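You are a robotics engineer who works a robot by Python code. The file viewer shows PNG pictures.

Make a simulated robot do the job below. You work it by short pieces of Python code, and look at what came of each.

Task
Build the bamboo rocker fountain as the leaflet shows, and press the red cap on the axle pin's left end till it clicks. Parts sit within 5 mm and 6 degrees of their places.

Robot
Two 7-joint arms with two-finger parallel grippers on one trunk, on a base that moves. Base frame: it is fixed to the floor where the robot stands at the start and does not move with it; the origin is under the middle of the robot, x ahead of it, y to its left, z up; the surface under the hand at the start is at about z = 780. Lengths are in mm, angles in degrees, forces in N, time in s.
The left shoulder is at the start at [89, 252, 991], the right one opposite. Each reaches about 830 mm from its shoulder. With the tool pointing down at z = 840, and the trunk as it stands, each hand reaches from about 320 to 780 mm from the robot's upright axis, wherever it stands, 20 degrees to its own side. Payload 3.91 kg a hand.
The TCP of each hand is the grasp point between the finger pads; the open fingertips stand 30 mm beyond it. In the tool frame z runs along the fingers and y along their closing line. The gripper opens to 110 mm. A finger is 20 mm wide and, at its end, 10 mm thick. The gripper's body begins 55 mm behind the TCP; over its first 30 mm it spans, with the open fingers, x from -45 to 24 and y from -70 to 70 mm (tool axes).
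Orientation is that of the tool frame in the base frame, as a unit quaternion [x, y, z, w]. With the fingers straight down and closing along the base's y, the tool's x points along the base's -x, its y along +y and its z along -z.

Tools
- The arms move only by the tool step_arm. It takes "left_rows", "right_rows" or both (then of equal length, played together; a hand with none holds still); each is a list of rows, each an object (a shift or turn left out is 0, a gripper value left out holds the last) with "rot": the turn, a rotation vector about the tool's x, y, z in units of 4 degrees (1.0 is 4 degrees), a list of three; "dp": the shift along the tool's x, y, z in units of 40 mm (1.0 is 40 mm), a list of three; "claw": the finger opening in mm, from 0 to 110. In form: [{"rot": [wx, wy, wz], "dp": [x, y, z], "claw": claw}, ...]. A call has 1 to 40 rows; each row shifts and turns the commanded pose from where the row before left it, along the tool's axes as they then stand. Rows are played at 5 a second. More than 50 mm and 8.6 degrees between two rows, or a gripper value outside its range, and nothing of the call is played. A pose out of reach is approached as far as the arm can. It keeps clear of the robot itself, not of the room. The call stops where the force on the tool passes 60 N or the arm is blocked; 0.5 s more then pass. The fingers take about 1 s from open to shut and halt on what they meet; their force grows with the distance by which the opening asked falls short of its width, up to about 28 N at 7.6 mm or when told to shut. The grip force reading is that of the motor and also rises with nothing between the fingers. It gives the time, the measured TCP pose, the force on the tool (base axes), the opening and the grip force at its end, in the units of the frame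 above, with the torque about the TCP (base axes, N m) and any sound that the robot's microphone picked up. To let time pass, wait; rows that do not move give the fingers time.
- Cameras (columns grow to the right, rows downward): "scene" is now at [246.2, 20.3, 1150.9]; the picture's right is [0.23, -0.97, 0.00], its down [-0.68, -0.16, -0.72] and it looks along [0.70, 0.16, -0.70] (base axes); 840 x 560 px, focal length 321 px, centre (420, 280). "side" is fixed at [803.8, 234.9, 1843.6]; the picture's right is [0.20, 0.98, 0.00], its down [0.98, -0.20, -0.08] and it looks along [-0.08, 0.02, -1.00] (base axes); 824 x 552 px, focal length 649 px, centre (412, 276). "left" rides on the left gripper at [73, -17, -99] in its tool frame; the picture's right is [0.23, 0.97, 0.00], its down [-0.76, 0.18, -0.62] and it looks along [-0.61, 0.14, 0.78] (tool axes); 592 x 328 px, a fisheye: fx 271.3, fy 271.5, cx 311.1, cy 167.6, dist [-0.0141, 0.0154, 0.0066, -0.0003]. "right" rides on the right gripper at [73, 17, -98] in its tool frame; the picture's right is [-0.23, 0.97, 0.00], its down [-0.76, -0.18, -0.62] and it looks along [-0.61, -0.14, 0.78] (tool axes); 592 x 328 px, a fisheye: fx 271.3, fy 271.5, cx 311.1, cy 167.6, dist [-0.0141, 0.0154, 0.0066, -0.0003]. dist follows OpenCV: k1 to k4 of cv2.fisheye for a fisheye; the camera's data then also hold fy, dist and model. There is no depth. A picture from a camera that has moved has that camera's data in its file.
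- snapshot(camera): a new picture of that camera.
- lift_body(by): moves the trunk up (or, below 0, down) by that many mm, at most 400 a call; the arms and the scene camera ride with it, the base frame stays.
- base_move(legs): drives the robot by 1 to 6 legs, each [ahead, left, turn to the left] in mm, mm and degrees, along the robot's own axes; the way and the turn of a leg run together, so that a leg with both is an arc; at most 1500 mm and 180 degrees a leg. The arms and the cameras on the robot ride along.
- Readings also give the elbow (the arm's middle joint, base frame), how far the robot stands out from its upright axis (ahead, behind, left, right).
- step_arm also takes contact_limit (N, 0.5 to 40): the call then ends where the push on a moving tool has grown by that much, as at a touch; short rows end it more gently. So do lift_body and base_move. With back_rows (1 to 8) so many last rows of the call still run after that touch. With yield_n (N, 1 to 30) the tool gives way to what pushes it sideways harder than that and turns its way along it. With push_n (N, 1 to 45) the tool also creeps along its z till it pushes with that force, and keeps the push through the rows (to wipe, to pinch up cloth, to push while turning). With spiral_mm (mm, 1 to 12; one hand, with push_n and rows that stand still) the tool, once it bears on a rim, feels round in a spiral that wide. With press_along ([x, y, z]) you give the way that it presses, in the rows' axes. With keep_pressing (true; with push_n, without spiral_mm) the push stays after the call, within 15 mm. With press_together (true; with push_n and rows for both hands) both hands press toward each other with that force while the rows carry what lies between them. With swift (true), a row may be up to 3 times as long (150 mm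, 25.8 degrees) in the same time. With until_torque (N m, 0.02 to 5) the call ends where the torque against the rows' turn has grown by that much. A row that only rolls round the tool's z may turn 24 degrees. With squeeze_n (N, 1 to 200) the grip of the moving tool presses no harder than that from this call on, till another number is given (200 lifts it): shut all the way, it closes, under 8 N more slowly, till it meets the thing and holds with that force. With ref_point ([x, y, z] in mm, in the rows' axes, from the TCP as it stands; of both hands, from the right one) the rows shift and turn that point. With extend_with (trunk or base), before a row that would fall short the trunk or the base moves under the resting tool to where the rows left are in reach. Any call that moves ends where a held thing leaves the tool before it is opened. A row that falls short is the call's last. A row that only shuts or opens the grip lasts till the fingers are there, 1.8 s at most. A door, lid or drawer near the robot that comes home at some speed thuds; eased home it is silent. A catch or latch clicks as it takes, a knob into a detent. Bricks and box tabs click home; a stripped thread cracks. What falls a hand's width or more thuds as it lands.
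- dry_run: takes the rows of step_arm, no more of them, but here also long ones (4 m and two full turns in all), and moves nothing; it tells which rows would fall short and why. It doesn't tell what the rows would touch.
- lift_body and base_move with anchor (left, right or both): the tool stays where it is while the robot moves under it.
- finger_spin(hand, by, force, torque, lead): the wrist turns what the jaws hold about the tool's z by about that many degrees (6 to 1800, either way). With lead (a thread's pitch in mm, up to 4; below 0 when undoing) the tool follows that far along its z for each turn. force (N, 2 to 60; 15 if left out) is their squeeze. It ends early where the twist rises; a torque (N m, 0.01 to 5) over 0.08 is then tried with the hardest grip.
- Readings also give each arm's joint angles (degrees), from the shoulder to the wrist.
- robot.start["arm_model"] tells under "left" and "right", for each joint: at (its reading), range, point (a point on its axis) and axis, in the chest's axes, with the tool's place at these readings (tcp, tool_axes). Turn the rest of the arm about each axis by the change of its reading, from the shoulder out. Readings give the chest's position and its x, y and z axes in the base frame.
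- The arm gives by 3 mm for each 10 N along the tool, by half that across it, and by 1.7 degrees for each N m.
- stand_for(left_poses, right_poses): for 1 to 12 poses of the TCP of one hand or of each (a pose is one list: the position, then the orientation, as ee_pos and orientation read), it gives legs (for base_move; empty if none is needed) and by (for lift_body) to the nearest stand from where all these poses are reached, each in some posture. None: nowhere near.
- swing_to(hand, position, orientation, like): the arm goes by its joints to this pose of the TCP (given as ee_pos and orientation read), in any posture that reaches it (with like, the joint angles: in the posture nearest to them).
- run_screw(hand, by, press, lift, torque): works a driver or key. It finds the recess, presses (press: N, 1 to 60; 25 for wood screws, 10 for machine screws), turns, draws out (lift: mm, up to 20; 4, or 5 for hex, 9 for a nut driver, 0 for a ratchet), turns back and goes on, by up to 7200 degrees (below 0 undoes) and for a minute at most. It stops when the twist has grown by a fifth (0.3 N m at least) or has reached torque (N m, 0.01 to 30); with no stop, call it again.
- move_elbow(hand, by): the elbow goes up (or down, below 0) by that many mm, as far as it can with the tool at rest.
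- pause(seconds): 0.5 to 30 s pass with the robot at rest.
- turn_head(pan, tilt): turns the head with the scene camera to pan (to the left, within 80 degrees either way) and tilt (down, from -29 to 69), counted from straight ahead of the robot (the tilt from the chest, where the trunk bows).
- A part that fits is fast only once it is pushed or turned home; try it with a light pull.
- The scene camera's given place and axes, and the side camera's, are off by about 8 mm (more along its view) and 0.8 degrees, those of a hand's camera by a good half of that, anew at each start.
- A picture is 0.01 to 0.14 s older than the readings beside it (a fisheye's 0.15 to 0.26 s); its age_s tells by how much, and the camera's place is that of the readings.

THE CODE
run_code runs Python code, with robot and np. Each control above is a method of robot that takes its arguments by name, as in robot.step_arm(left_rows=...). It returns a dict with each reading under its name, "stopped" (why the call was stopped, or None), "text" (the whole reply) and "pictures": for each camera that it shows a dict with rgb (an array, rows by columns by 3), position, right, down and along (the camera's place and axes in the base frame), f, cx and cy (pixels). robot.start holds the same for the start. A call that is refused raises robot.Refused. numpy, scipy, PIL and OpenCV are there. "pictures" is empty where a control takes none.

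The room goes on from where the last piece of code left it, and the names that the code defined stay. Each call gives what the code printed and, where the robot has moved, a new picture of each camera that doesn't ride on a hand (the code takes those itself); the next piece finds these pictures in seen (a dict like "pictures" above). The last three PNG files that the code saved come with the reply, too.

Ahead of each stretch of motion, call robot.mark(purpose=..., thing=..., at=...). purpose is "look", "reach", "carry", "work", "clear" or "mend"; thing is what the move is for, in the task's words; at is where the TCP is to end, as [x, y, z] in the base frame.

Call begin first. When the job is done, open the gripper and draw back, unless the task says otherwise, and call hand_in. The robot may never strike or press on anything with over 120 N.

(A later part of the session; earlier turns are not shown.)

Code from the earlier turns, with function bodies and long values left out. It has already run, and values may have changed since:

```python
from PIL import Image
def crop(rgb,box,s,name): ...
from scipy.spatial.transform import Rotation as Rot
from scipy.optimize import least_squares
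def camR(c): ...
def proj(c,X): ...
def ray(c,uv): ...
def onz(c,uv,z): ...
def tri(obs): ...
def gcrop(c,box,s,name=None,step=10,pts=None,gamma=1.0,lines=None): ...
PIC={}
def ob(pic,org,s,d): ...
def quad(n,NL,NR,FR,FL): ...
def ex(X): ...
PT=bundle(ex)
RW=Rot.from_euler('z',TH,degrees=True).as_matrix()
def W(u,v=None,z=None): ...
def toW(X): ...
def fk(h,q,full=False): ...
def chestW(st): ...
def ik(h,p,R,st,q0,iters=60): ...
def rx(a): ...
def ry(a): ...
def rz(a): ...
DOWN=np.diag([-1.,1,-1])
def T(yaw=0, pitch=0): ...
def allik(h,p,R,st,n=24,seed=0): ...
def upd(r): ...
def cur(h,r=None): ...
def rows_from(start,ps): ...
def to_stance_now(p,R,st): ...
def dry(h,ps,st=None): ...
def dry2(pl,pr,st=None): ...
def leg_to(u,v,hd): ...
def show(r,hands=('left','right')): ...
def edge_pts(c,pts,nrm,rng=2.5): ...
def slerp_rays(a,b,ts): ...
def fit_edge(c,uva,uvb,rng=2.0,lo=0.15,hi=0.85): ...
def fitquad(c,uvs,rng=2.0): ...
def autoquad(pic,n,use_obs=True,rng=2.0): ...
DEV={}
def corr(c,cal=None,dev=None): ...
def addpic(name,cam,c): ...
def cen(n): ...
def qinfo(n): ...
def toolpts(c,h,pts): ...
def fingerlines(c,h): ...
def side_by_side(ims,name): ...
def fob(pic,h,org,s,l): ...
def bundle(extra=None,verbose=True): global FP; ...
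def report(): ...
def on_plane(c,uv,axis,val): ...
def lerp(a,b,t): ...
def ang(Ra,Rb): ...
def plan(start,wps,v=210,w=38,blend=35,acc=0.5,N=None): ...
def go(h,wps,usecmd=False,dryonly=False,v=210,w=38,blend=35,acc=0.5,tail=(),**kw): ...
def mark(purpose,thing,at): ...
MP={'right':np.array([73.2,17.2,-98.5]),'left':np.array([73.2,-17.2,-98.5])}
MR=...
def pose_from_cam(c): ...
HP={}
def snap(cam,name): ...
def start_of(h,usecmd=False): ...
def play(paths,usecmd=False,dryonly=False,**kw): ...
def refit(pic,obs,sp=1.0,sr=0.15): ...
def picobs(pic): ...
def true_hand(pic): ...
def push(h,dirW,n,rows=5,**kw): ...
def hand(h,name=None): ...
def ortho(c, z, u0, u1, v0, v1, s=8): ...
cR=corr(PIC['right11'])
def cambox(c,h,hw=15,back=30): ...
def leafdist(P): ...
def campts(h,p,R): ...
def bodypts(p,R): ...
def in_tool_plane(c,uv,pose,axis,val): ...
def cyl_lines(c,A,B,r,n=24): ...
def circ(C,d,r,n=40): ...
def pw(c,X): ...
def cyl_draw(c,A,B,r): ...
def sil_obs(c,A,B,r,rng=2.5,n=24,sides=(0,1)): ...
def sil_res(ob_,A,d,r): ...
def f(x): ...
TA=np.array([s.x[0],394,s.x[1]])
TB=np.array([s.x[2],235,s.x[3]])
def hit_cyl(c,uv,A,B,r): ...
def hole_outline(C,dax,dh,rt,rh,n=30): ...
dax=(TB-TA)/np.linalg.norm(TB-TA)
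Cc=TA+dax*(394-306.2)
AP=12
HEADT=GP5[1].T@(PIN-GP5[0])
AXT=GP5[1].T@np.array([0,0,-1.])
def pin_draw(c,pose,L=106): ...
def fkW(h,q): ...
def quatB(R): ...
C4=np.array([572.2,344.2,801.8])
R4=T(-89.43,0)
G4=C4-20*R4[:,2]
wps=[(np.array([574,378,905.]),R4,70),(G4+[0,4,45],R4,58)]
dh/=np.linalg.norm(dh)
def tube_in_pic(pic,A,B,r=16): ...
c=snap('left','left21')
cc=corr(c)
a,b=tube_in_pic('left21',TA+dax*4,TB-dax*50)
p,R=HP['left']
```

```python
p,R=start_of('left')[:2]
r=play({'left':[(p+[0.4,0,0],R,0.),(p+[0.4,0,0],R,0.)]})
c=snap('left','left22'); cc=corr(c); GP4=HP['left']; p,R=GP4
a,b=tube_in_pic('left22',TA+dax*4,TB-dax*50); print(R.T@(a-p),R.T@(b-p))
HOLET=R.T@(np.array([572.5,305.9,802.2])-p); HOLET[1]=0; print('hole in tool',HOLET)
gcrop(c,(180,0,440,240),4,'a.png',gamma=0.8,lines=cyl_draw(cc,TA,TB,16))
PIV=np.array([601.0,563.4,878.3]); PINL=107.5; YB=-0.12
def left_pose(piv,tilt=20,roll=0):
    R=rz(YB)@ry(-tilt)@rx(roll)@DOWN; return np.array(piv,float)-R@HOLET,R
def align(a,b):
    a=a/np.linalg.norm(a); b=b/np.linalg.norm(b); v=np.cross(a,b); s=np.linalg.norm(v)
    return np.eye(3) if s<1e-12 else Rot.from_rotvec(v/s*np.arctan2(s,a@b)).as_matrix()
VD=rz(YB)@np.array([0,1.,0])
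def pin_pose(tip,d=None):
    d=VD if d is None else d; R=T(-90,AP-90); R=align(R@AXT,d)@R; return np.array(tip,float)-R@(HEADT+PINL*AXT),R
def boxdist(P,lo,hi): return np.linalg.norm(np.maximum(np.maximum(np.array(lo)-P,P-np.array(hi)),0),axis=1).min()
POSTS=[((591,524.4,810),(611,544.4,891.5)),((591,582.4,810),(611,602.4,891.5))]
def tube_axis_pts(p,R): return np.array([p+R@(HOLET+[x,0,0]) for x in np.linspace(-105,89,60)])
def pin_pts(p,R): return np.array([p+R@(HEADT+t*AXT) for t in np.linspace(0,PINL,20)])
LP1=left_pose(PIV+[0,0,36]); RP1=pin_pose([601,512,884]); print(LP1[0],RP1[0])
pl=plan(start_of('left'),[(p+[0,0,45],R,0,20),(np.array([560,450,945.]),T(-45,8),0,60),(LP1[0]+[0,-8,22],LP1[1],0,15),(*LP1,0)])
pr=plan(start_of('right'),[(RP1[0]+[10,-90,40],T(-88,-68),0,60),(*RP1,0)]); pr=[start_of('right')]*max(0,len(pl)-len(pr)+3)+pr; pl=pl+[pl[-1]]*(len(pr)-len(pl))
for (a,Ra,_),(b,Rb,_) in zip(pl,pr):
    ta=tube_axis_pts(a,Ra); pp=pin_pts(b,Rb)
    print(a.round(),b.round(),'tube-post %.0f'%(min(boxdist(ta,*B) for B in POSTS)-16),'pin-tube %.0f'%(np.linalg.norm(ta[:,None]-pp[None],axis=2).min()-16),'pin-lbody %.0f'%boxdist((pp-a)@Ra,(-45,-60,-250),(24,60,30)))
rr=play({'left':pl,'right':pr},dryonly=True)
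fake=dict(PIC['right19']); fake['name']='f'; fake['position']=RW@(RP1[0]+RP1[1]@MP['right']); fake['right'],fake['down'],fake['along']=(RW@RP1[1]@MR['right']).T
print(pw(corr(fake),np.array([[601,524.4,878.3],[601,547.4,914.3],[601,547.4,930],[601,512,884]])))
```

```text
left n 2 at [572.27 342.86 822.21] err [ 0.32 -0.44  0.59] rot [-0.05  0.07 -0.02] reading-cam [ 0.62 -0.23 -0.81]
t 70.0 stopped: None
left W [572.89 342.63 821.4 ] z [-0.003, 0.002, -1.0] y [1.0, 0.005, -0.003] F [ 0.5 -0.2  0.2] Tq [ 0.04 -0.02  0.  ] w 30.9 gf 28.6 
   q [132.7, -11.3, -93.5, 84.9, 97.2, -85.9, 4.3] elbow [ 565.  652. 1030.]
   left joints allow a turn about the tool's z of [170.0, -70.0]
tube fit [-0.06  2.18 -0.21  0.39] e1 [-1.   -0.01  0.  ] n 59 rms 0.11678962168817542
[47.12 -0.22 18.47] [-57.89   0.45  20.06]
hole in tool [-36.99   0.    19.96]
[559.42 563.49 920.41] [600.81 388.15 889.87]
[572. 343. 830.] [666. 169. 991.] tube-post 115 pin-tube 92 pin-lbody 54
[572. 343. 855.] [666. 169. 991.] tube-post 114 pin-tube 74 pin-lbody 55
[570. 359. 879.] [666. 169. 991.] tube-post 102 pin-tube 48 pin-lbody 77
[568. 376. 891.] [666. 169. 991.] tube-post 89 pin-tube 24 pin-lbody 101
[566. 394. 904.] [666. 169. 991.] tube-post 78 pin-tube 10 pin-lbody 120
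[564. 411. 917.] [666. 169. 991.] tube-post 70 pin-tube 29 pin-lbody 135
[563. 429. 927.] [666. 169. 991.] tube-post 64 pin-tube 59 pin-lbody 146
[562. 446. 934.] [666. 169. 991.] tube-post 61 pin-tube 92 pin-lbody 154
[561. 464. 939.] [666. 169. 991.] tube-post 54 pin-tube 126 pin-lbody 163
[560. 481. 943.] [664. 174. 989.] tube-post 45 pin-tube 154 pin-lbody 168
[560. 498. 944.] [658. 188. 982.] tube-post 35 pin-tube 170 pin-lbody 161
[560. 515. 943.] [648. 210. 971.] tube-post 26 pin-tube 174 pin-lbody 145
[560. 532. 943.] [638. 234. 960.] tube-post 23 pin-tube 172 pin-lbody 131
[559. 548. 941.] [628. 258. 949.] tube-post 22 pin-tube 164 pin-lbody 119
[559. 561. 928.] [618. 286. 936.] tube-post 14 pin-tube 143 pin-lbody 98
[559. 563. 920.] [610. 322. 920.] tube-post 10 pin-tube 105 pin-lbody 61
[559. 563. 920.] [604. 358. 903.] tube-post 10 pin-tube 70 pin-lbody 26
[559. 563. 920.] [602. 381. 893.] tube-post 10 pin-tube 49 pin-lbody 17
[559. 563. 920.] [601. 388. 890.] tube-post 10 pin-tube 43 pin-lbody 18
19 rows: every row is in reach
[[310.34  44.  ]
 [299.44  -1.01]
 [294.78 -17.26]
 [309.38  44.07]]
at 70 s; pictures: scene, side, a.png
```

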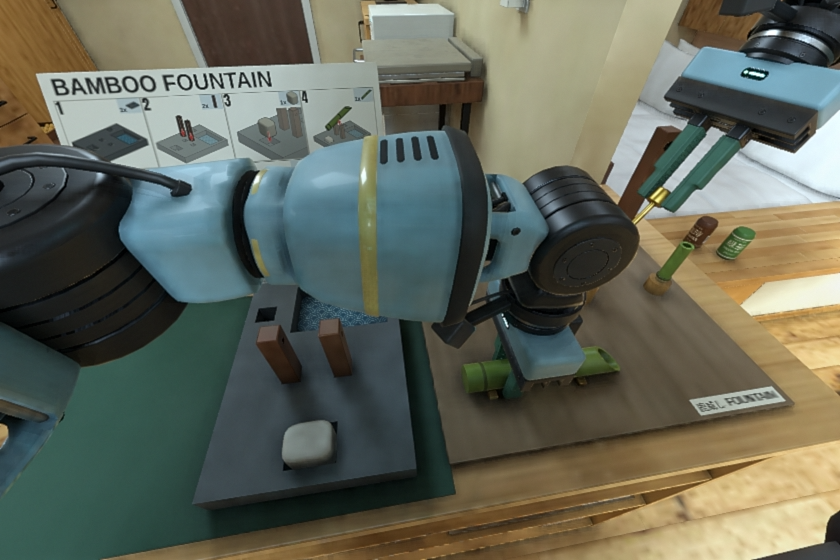

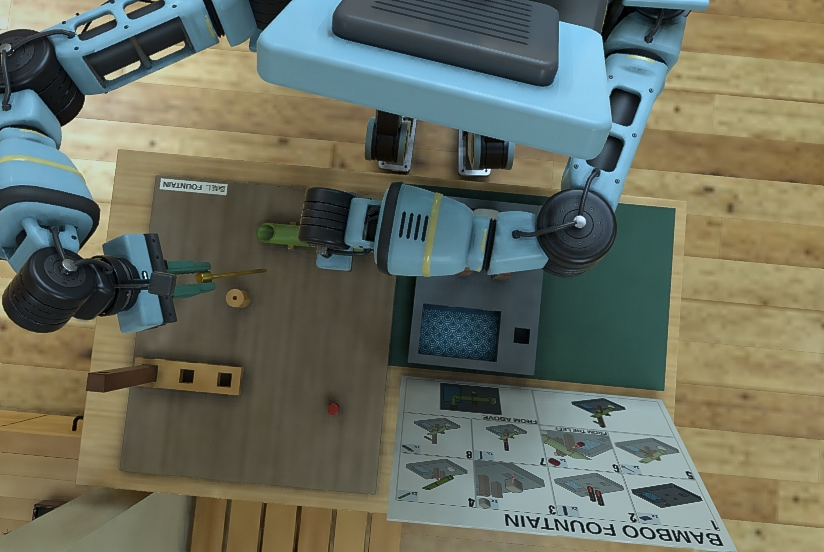

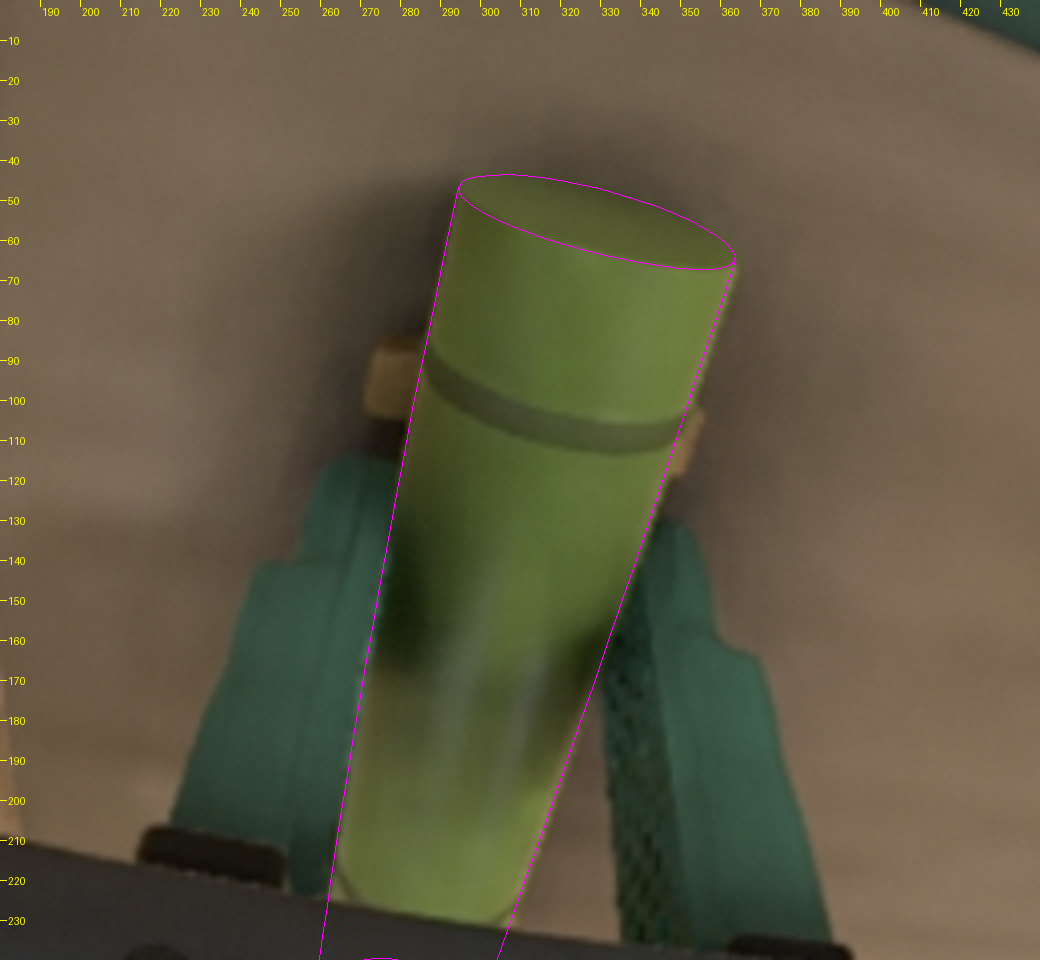

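```python
p,R=start_of('left')[:2]
LP1=left_pose(PIV+[0,0,31]); RP1=pin_pose([611,503,902])
pl=plan(start_of('left'),[(p+[0,0,35],R,0,18),(np.array([562,440,900.]),T(-72,3),0,40),(np.array([556,520,945.]),T(-25,15),0,40),(LP1[0]+[0,-3,22],LP1[1],0,12),(*LP1,0)])
pr=plan(start_of('right'),[(RP1[0]+[10,-90,35],T(-88,-68),0,60),(*RP1,0)]); pr=[start_of('right')]*max(0,len(pl)-len(pr)+1)+pr; pl=pl+[pl[-1]]*(len(pr)-len(pl))
m=[]
for (a,Ra,_),(b,Rb,_) in zip(pl,pr):
    ta=tube_axis_pts(a,Ra); pp=pin_pts(b,Rb)
    m.append((min(boxdist(ta,*B) for B in POSTS)-16,np.linalg.norm(ta[:,None]-pp[None],axis=2).min()-16,boxdist((pp-a)@Ra,(-45,-60,-250),(24,60,30)),boxdist(ta,(486,463,780),(756,663,831))-16))
print(np.round(m).T)
pl+=[pl[-1]]*3; pr+=[pr[-1]]*3
rr=play({'left':pl,'right':pr},dryonly=True); assert 'every row' in rr['text'] and np.min(m)>5
mark('carry','bamboo tube',left_pose(PIV)[0])
r=play({'left':pl,'right':pr})
cR=snap('right','right23'); cL=snap('left','left23'); cs=snap('scene','scene23')
def tube_draw(c,pose):
    p,R=pose; C=p+R@HOLET; ax=-R[:,0]
    return cyl_draw(c,C-88.5*ax,C+72*ax,16)+[pw(c,hole_outline(C,ax,sg*R[:,1],16,3.2)) for sg in (-1,)]
gcrop(cR,(230,0,390,130),9,'a.png',gamma=0.7,lines=tube_draw(corr(cR),HP['left'])+[pw(corr(cR),circ((601,524.4,878.3),(0,1,0),3.2))],pts=proj(corr(cR),list(PT.values())))
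Image.fromarray(np.vstack([cR['rgb'],cL['rgb']])).resize((1184,1312),Image.LANCZOS).save('b.png')
```

```text
[[115. 111.  82.  55.  44.  43.  41.  37.  32.  27.  23.  22.  21.  19.  12.   7.   7.]
 [ 92.  74.  50.  40.  51.  71.  96. 117. 128. 131. 134. 133. 124. 104.  75.  53.  45.]
 [ 54.  59.  98. 140. 164. 176. 182. 179. 165. 143. 122. 104.  84.  60.  31.   8.   0.]
 [ 52.  48.  23.  20.  30.  37.  43.  49.  54.  58.  60.  61.  59.  54.  40.  32.  32.]]
20 rows: every row is in reach
Traceback (most recent call last):
  File "code64", line 12, in <module>
    rr=play({'left':pl,'right':pr},dryonly=True); assert 'every row' in rr['text'] and np.min(m)>5
                                                         ^^^^^^^^^^^^^^^^^^^^^^^^^^^^^^^^^^^^^^^^^
AssertionError
at 70 s; pictures: scene, side
```

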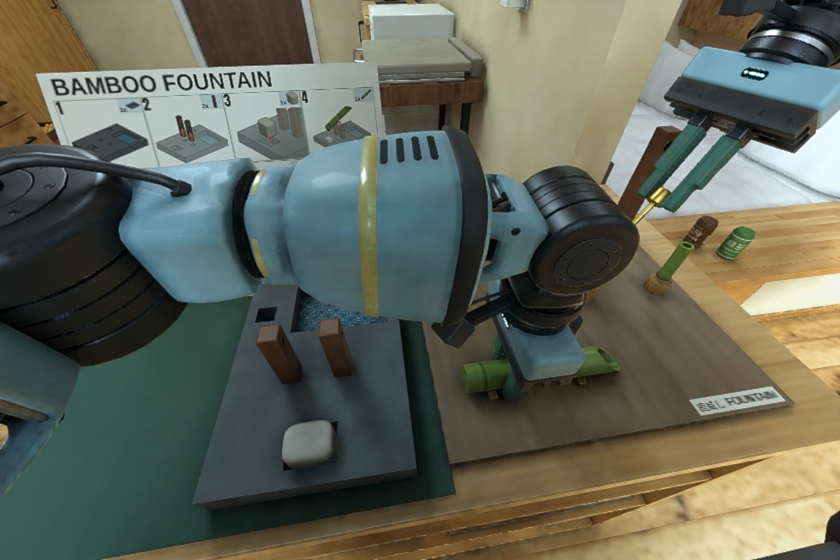

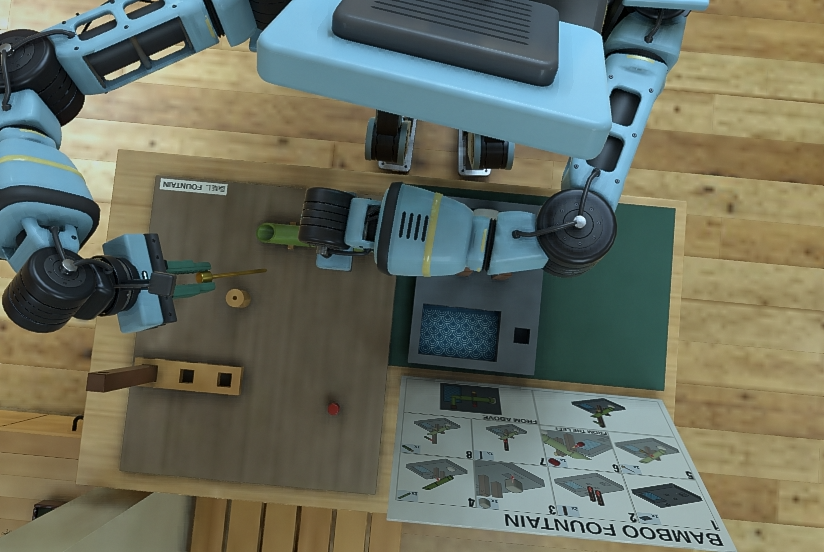

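```python
m=[min(boxdist((pin_pts(b,Rb)-a)@Ra,(-45,-60,-250),(24,60,-55)),boxdist((pin_pts(b,Rb)-a)@Ra,(-10,-36,-55),(10,36,30))) for (a,Ra,_),(b,Rb,_) in zip(pl,pr)]; print(np.round(m)); assert min(m)>15
mark('carry','bamboo tube',left_pose(PIV)[0])
r=play({'left':pl,'right':pr})
cR=snap('right','right23'); cL=snap('left','left23'); cs=snap('scene','scene23')
def tube_draw(c,pose):
    p,R=pose; C=p+R@HOLET; ax=-R[:,0]
    return cyl_draw(c,C-88.5*ax,C+72*ax,16)+[pw(c,hole_outline(C,ax,sg*R[:,1],16,3.2)) for sg in (-1,)]
gcrop(cR,(230,0,390,130),9,'a.png',gamma=0.7,lines=tube_draw(corr(cR),HP['left'])+[pw(corr(cR),circ((601,524.4,878.3),(0,1,0),3.2))],pts=proj(corr(cR),list(PT.values())))
Image.fromarray(np.vstack([cR['rgb'],cL['rgb']])).resize((1184,1312),Image.LANCZOS).save('b.png')
```

```text
[ 54.  61. 105. 151. 180. 198. 209. 212. 204. 184. 162. 142. 120.  93.  65.  47.  42.  42.  42.  42.]
left n 20 at [559.73 565.29 915.36] err [ 0.32  1.8  -0.04] rot [-0.01  0.09 -0.07] reading-cam [ 0.35 -0.57 -0.36]
right n 20 at [610.21 379.9  908.29] err [-0.6   0.75  0.42] rot [-0.15 -0.18  0.2 ] reading-cam [ 0.9  -0.29 -0.79]
t 74.1 stopped: None
left W [560.08 564.71 915.  ] z [0.341, -0.002, -0.94] y [0.003, 1.0, -0.001] F [ 0.1  1.3 -0.2] Tq [ 0.   -0.01 -0.04] w 30.9 gf 28.7 
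   q [149.4, 27.5, -92.0, 131.2, 92.1, -87.0, 101.8] elbow [ 523.  872. 1122.]
right W [611.1  379.61 907.5 ] z [-0.004, 0.977, -0.213] y [1.0, 0.004, 0.002] F [-0.3 -0.2 -0.3] Tq [-0.03  0.    0.  ] w 16.6 gf 27.9 
   q [111.2, 65.5, -82.1, 122.9, -28.8, 33.0, -73.2] elbow [429. -56. 962.]
   left joints allow a turn about the tool's z of [270.0, -70.0]
   right joints allow a turn about the tool's z of [300.0, -130.0]
at 74 s; pictures: scene, side, a.png, b.png
```

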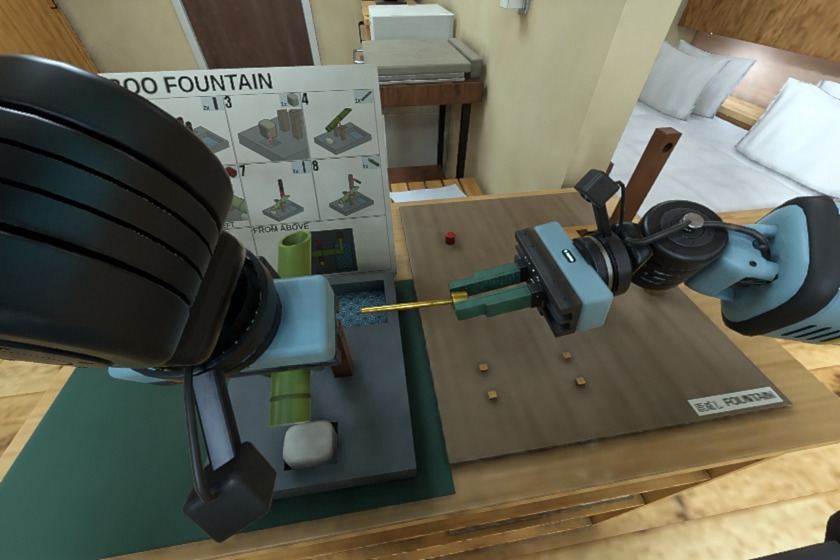

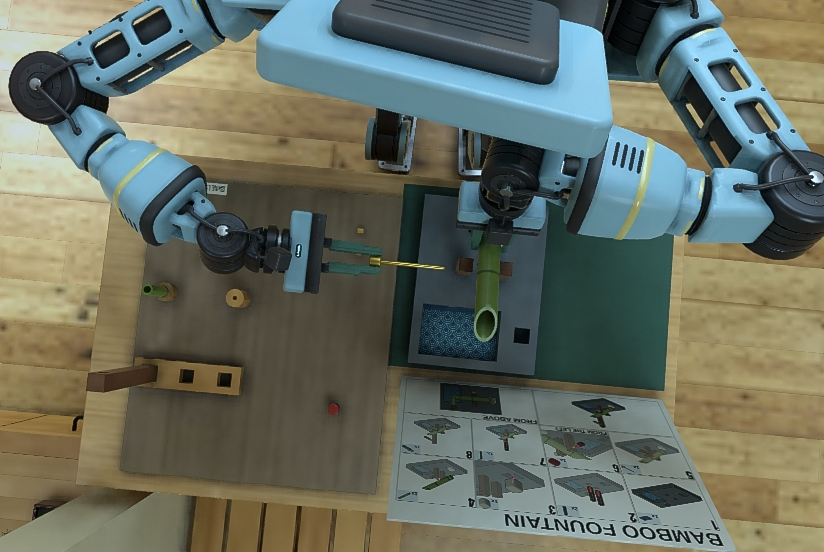

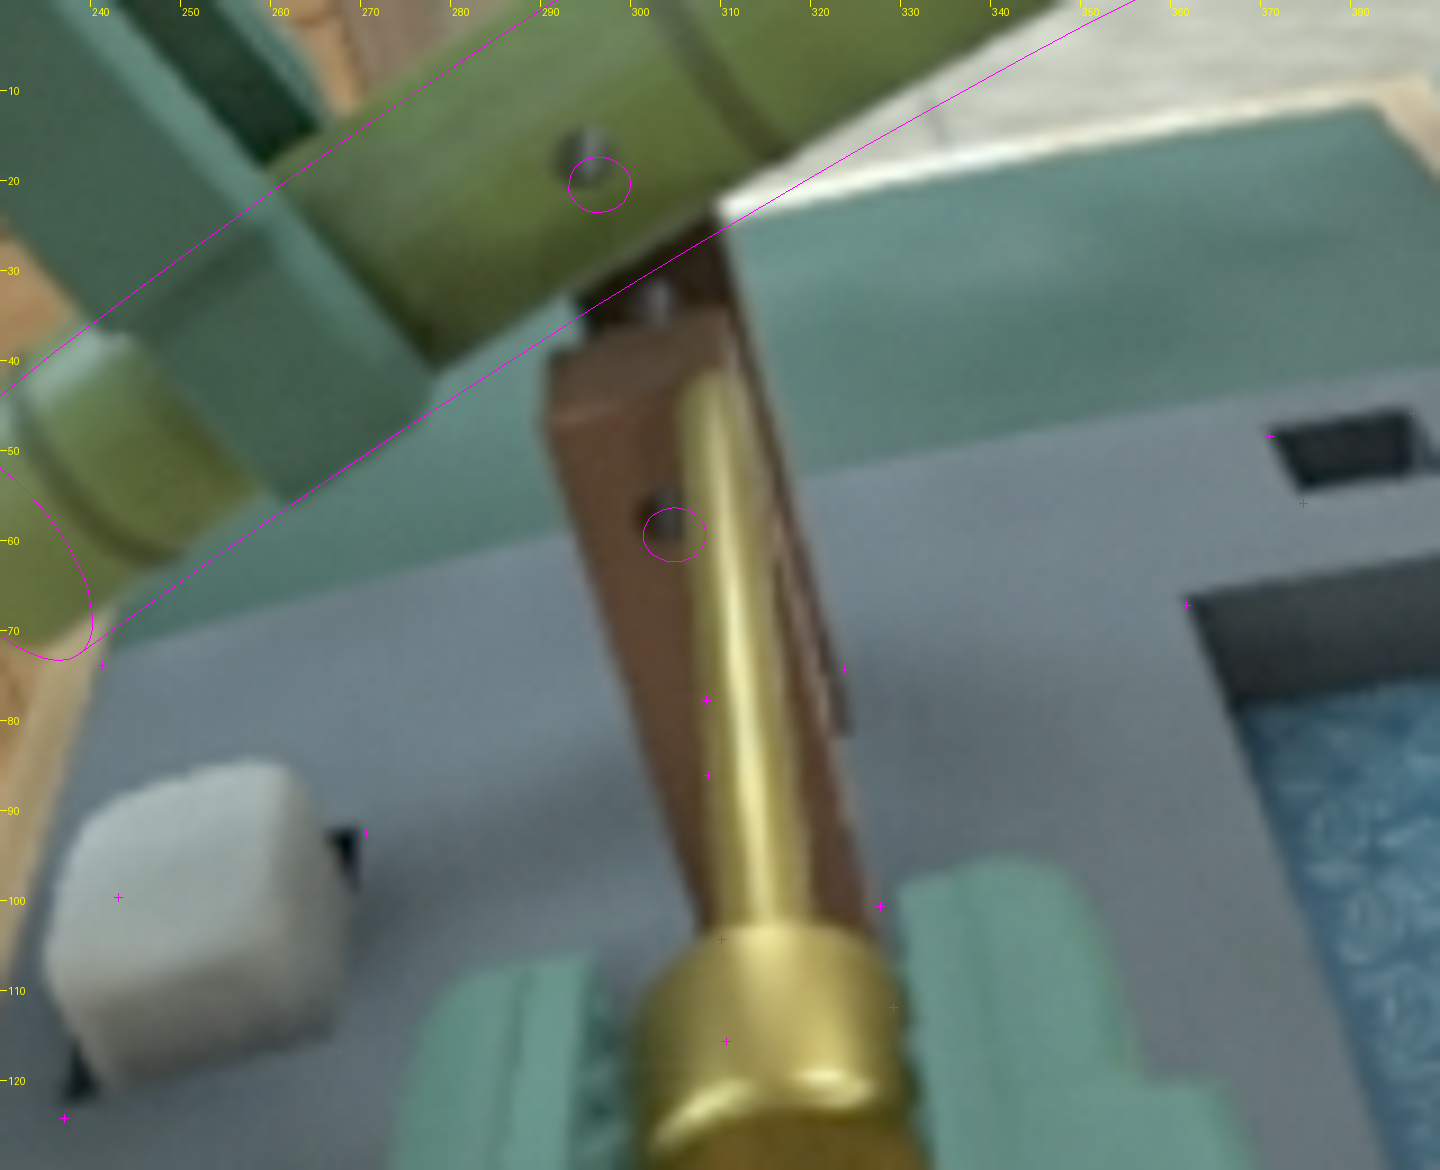

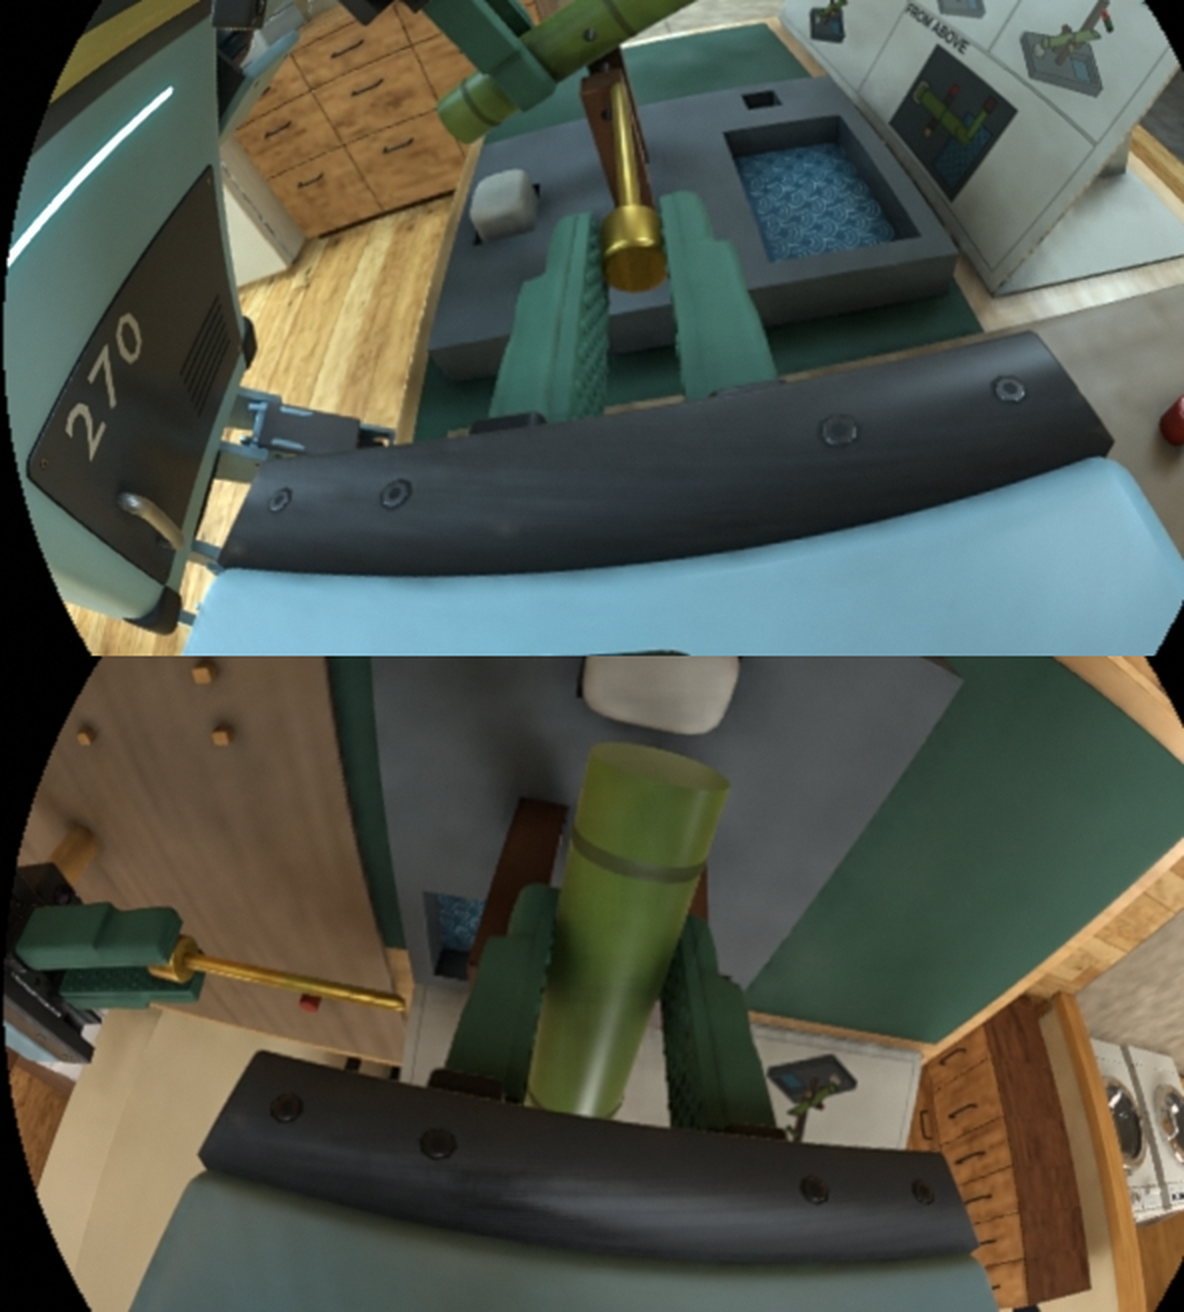

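```python
gcrop(cR,(280,5,330,70),20,'a.png',gamma=0.55,step=5)
gcrop(cR,(200,30,500,200),5,'b.png',gamma=0.7,pts=proj(corr(cR),list(PT.values())))
gcrop(cL,(70,0,500,240),3.6,'c.png',gamma=0.7,pts=proj(corr(cL),list(PT.values())),lines=pin_draw(corr(cL),HP['right'],PINL)+tube_draw(corr(cL),HP['left']))
```

```text
at 74 s; pictures: a.png, b.png, c.png
```

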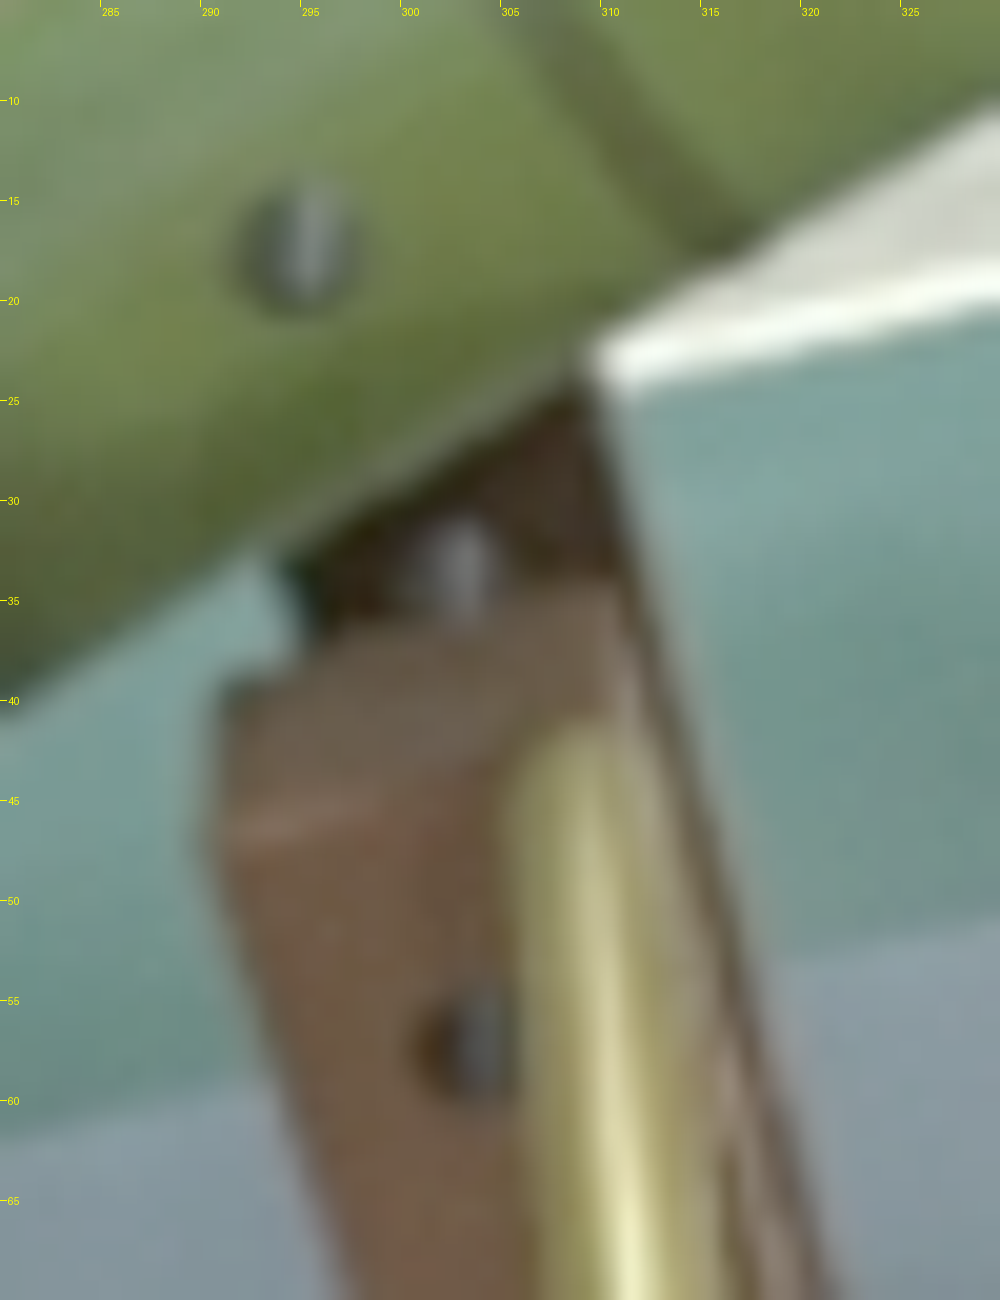

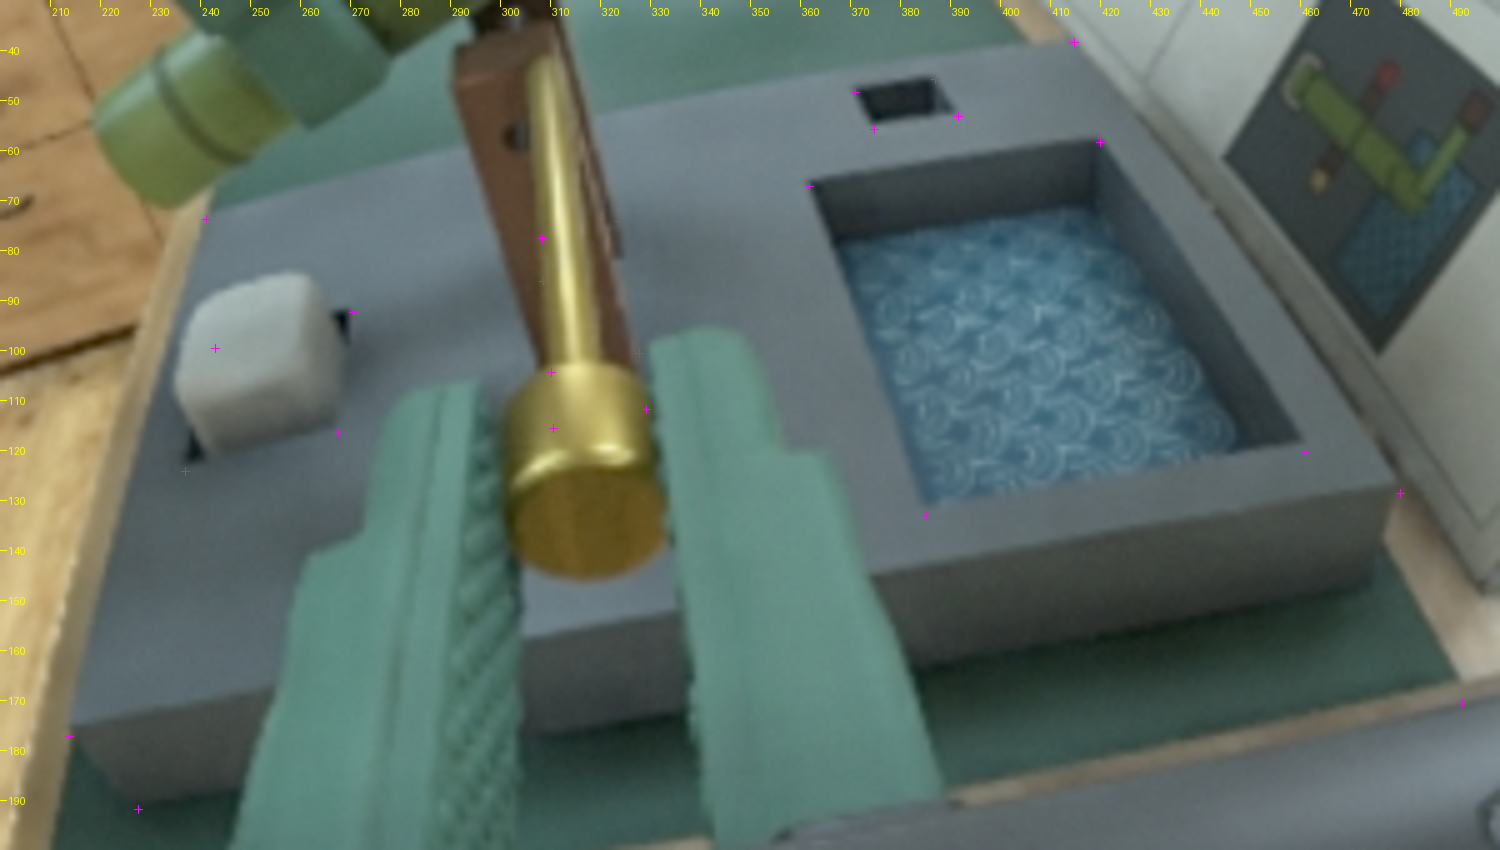

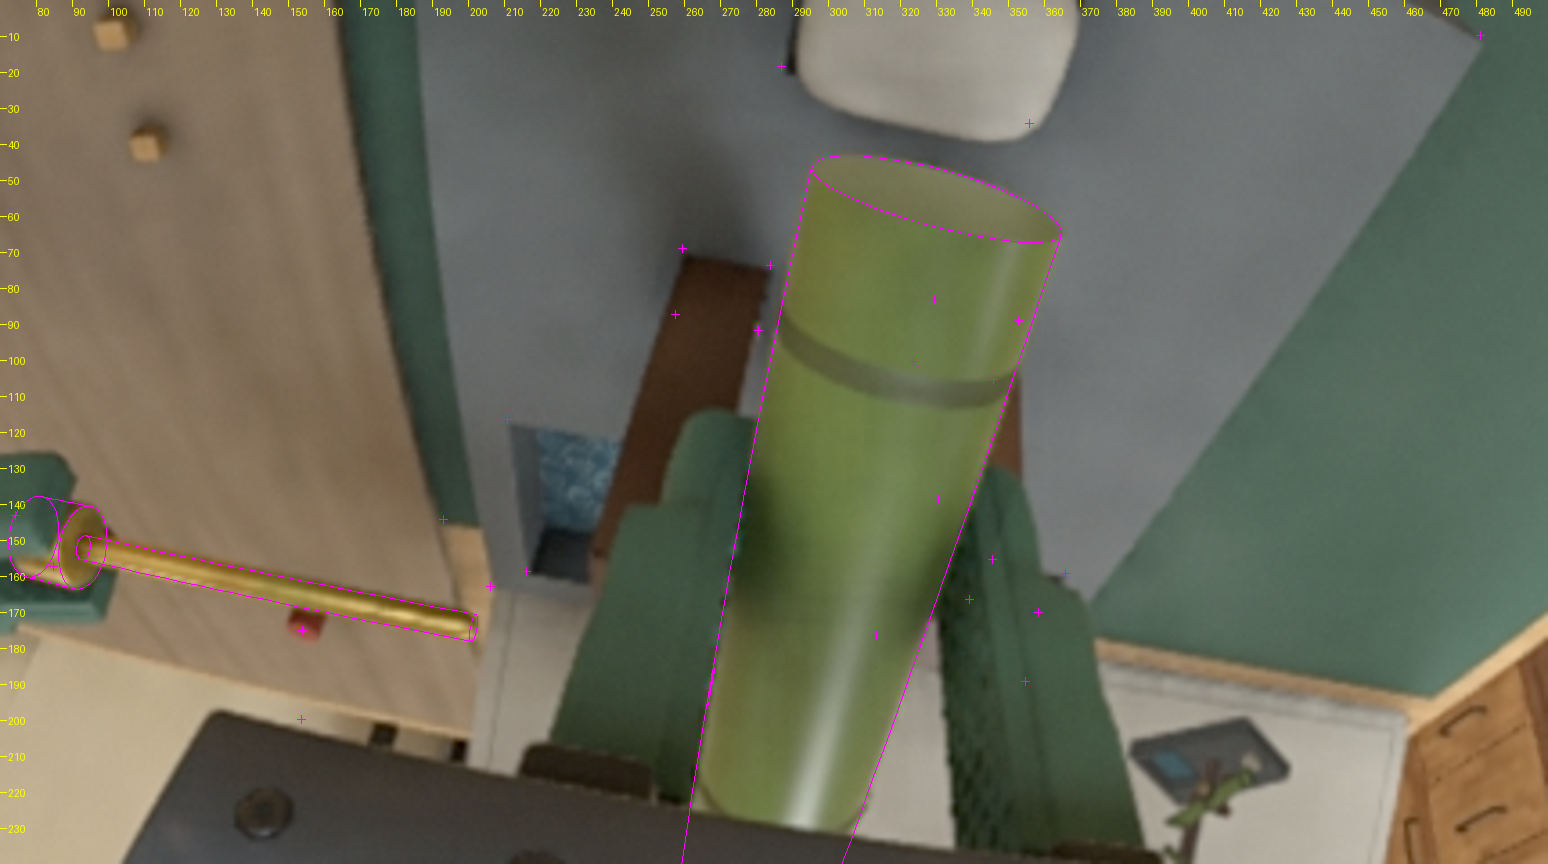

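```python
autoquad('right23','pond',rng=2.5); autoquad('right23','st',rng=2.2)
ob('right23',(200,30),5,{'baseNR':(70,727),'baseFR':(1397,480),'baseNL':(213,212),'pkFL':(350,308),'pkNR':(184,462)})
ob('left23',(70,0),3.6,{'baseNL':(1482,42),'srNR':(684,254),'srNL':(772,269),'pondNR':(509,423),'pondFR':(529,576),'pkFR':(785,75)})
ob('right14',(190,0),5,{})
bundle(ex,verbose=True); 
for n in ['base','sl','sr','st']: qinfo(n)
print(DEV['right23'],DEV['left23'])
a=corr(PIC['right23']); LT=true_hand('left23'); RT=true_hand('right23'); print('left',LT[0]-HP['left'][0],'right',RT[0]-HP['right'][0])
vR=cen('sr')[1]-9.9; vL=cen('sl')[1]-9.9
print('right post hole',on_plane(a,(303.9,57.3),1,vR),'left post hole',on_plane(a,(302.3,33.6),1,vL))
print('post top near edge',on_plane(a,(290.4,46.8),1,vR))
C=LT[0]+LT[1]@HOLET; ax=-LT[1][:,0]; print('tube hole centre (model)',C)
print('tube hole seen',on_plane(a,(294.85,17.4),1,C[1]-15.8))
o=sil_obs(a,C-15*ax,C+40*ax,16,3.5,30); rs=sil_res(o,C,ax,16); print(rs.round(1))
o2=sil_obs(a,C-85*ax,C-62*ax,16,3.5,14); print(sil_res(o2,C,ax,16).round(1))
```

```text
right23 pond [[-0.6, -1.1], [-0.7, -2.0], [-0.2, -2.1], [-0.2, -1.1]]
right23 st [[-0.5, -0.7], [-0.6, -1.2], [-0.0, -0.8], [-1.0, -0.8]]
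rms 0.6834966656048309 FP [-0.16  0.69 -1.64] fres [-0.4 -0.3 -0.2 -1.3 -0.4  0.3  0.6 -1.9  1.  -0.2  0.1  1.1 -0.6 -0.5 -0.1  0.4  0.5  0.9  1.6  0.2  1.   0.4 -0.2  0.7  0.   1.4 -0.3  0. ]
scene [ 0.41  3.19 -1.74  0.29  0.09  0.12] sd [0.57 0.71 0.6  0.09 0.08 0.07]
side [-1.34 -2.72  4.17 -0.25  0.12  0.21] sd [2.16 2.1  0.86 0.12 0.12 0.05]
left [ 3.1  -2.4  -6.    0.22 -0.02  0.07] sd [0.37 0.52 0.6  0.11 0.1  0.08]
right [-2.22  5.74  4.17  0.06 -0.36  0.32] sd [0.26 0.42 0.47 0.09 0.08 0.07]
sd of slNL [0.37 0.3  0.56]
  big right7 p2FR [-0.23 -0.91]
  big right23 baseNL [-1.09  0.51]
base [621.3  563.48 811.86] size 269.0 x 199.7 yaw -0.14 -0.21
sl [601.17 592.67 811.94] size 20.6 x 20.2 yaw 0.85 -0.63
sr [601.02 534.68 811.94] size 20.3 x 20.3 yaw -0.09 -0.73
st [696.32 638.34 811.92] size 24.1 x 24.2 yaw 0.31 -0.15
[ 0.06  0.29 -0.17  0.04  0.01  0.  ] [-0.16 -0.31 -0.04  0.06 -0.04  0.03]
left [-0.2  -0.31 -0.32] right [ 0.07 -0.27 -0.01]
right post hole [600.6  524.78 880.19] left post hole [600.34 582.77 880.92]
post top near edge [591.59 524.78 894.02]
tube hole centre (model) [601.1  564.8  908.83]
tube hole seen [600.59 549.   912.84]
[ 2.1  2.   2.1  2.2  2.4  2.4  2.5  2.4  2.3  2.2 -3.4 -3.6 -2.9 -1.8  1.3 -1.6  1.6 -0.5  2.8  1.8 -0.7  2.6  2.2 -3.2 -3.7 -2.3 -2.4 -2.5 -2.4  1.1 -2.4
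 -2.4 -2.4 -2.5  2.9 -3.2 -3.  -2.9 -3.2 -3.   2.3  3.   3.5 -3.2 -3.3 -3.3 -3.3 -3.3 -3.2 -3.2 -3.3 -3.2]
[-3.7 -3.8  0.1  0.  -3.7 -3.3  2.1  2.8  0.3  0.2 -3.8  0.2  0.1 -3.1 -3.3 -3.5  3.7 -3.6 -3.  -2.5 -2.4 -3.4 -3.6 -3.5 -3.4]
at 74 s; pictures: none, as the robot has not moved
```

```python
cd=snap('side','side23')
def fit_tube(pics,C,ax,spans,r0=16,it=2):
    for k in range(it):
        obs=[]
        for pic in pics:
            for (s0,s1,sides) in spans[pic]:
                o=sil_obs(corr(PIC[pic]),C+s0*ax,C+s1*ax,r0,2.0 if k==0 else 1.5,16,sides)
                if len(o[1]): obs.append((pic,o))
        e1=np.cross(ax,[0,0,1.]); e1/=np.linalg.norm(e1); e2=np.cross(e1,ax)
        def mk(x):
            d=ax+x[2]*e1/100+x[3]*e2/100; return C+x[0]*e1+x[1]*e2,d/np.linalg.norm(d)
        f=lambda x: np.concatenate([sil_res(o,*mk(x),r0+x[4])/0.3 for _,o in obs]+[x/np.array([3,3,2,2,0.3])])
        s=least_squares(f,np.zeros(5),loss='cauchy'); C,ax=mk(s.x)
    for pic,o in obs:
        rr=sil_res(o,C,ax,r0+s.x[4]); print('  ',pic,len(rr),'median %.2f mad %.2f'%(np.median(rr),np.median(np.abs(rr-np.median(rr)))))
    print('C',C,'tilt %.2f yaw %.2f r %.2f'%(np.degrees(np.arcsin(ax[2])),np.degrees(np.arctan2(ax[1],ax[0])),r0+s.x[4])); return C,ax
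C0=LT[0]+LT[1]@(HOLET+[0,0,-2.5]); ax0=-LT[1][:,0]
sp={'right23':[(-20,12,(0,)),(-20,40,(1,)),(-85,-65,(0,)),(-85,-65,(1,))],'left23':[(-85,-55,(0,)),(-85,-55,(1,)),(-10,15,(0,)),(-10,15,(1,))],'side23':[(20,70,(0,)),(20,70,(1,))]}
Ct,axt=fit_tube(list(sp),C0,ax0,sp)
a=corr(PIC['right23']); H=hit_cyl(a,(294.85,17.4),Ct,Ct+axt,15.7); Ch=Ct+axt*((H-Ct)@axt); dh=(H-Ch)/np.linalg.norm(H-Ch)
print('hole on surface',H,'centre',Ch,'dir',dh,'roll deg',np.degrees(np.arcsin(dh@np.cross(axt,[0,1,0]))))
print('in left tool',LT[1].T@(Ch-LT[0]),LT[1].T@axt)
gcrop(cR,(210,0,360,80),10,'a.png',gamma=0.7,lines=cyl_draw(a,Ch-88.5*axt,Ch+72*axt,16)+[pw(a,hole_outline(Ch,axt,dh,16,3.2))])
d=corr(cd); gcrop(cd,(440,230,530,350),9,'b.png',gamma=0.7,lines=cyl_draw(d,Ch-88.5*axt,Ch+72*axt,16),pts=proj(d,list(PT.values())))
```

```text
right23 14 median -0.04 mad 0.16
   right23 16 median 0.04 mad 0.18
   right23 5 median -0.20 mad 0.17
   right23 16 median -0.13 mad 0.29
   left23 14 median 0.55 mad 0.21
   left23 15 median 0.16 mad 0.14
   left23 16 median -0.09 mad 0.04
   left23 16 median 0.08 mad 0.08
   side23 16 median -0.03 mad 0.61
   side23 16 median -0.76 mad 0.19
C [600.14 564.71 911.51] tilt 19.66 yaw 0.07 r 15.54
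hole on surface [600.58 549.05 912.82] centre [600.93 564.71 911.79] dir [-0.02 -1.    0.07] roll deg 3.9689209235905634
in left tool [-37.83  -0.08  17.12] [-1.  0.  0.]
at 74 s; pictures: a.png, b.png
```

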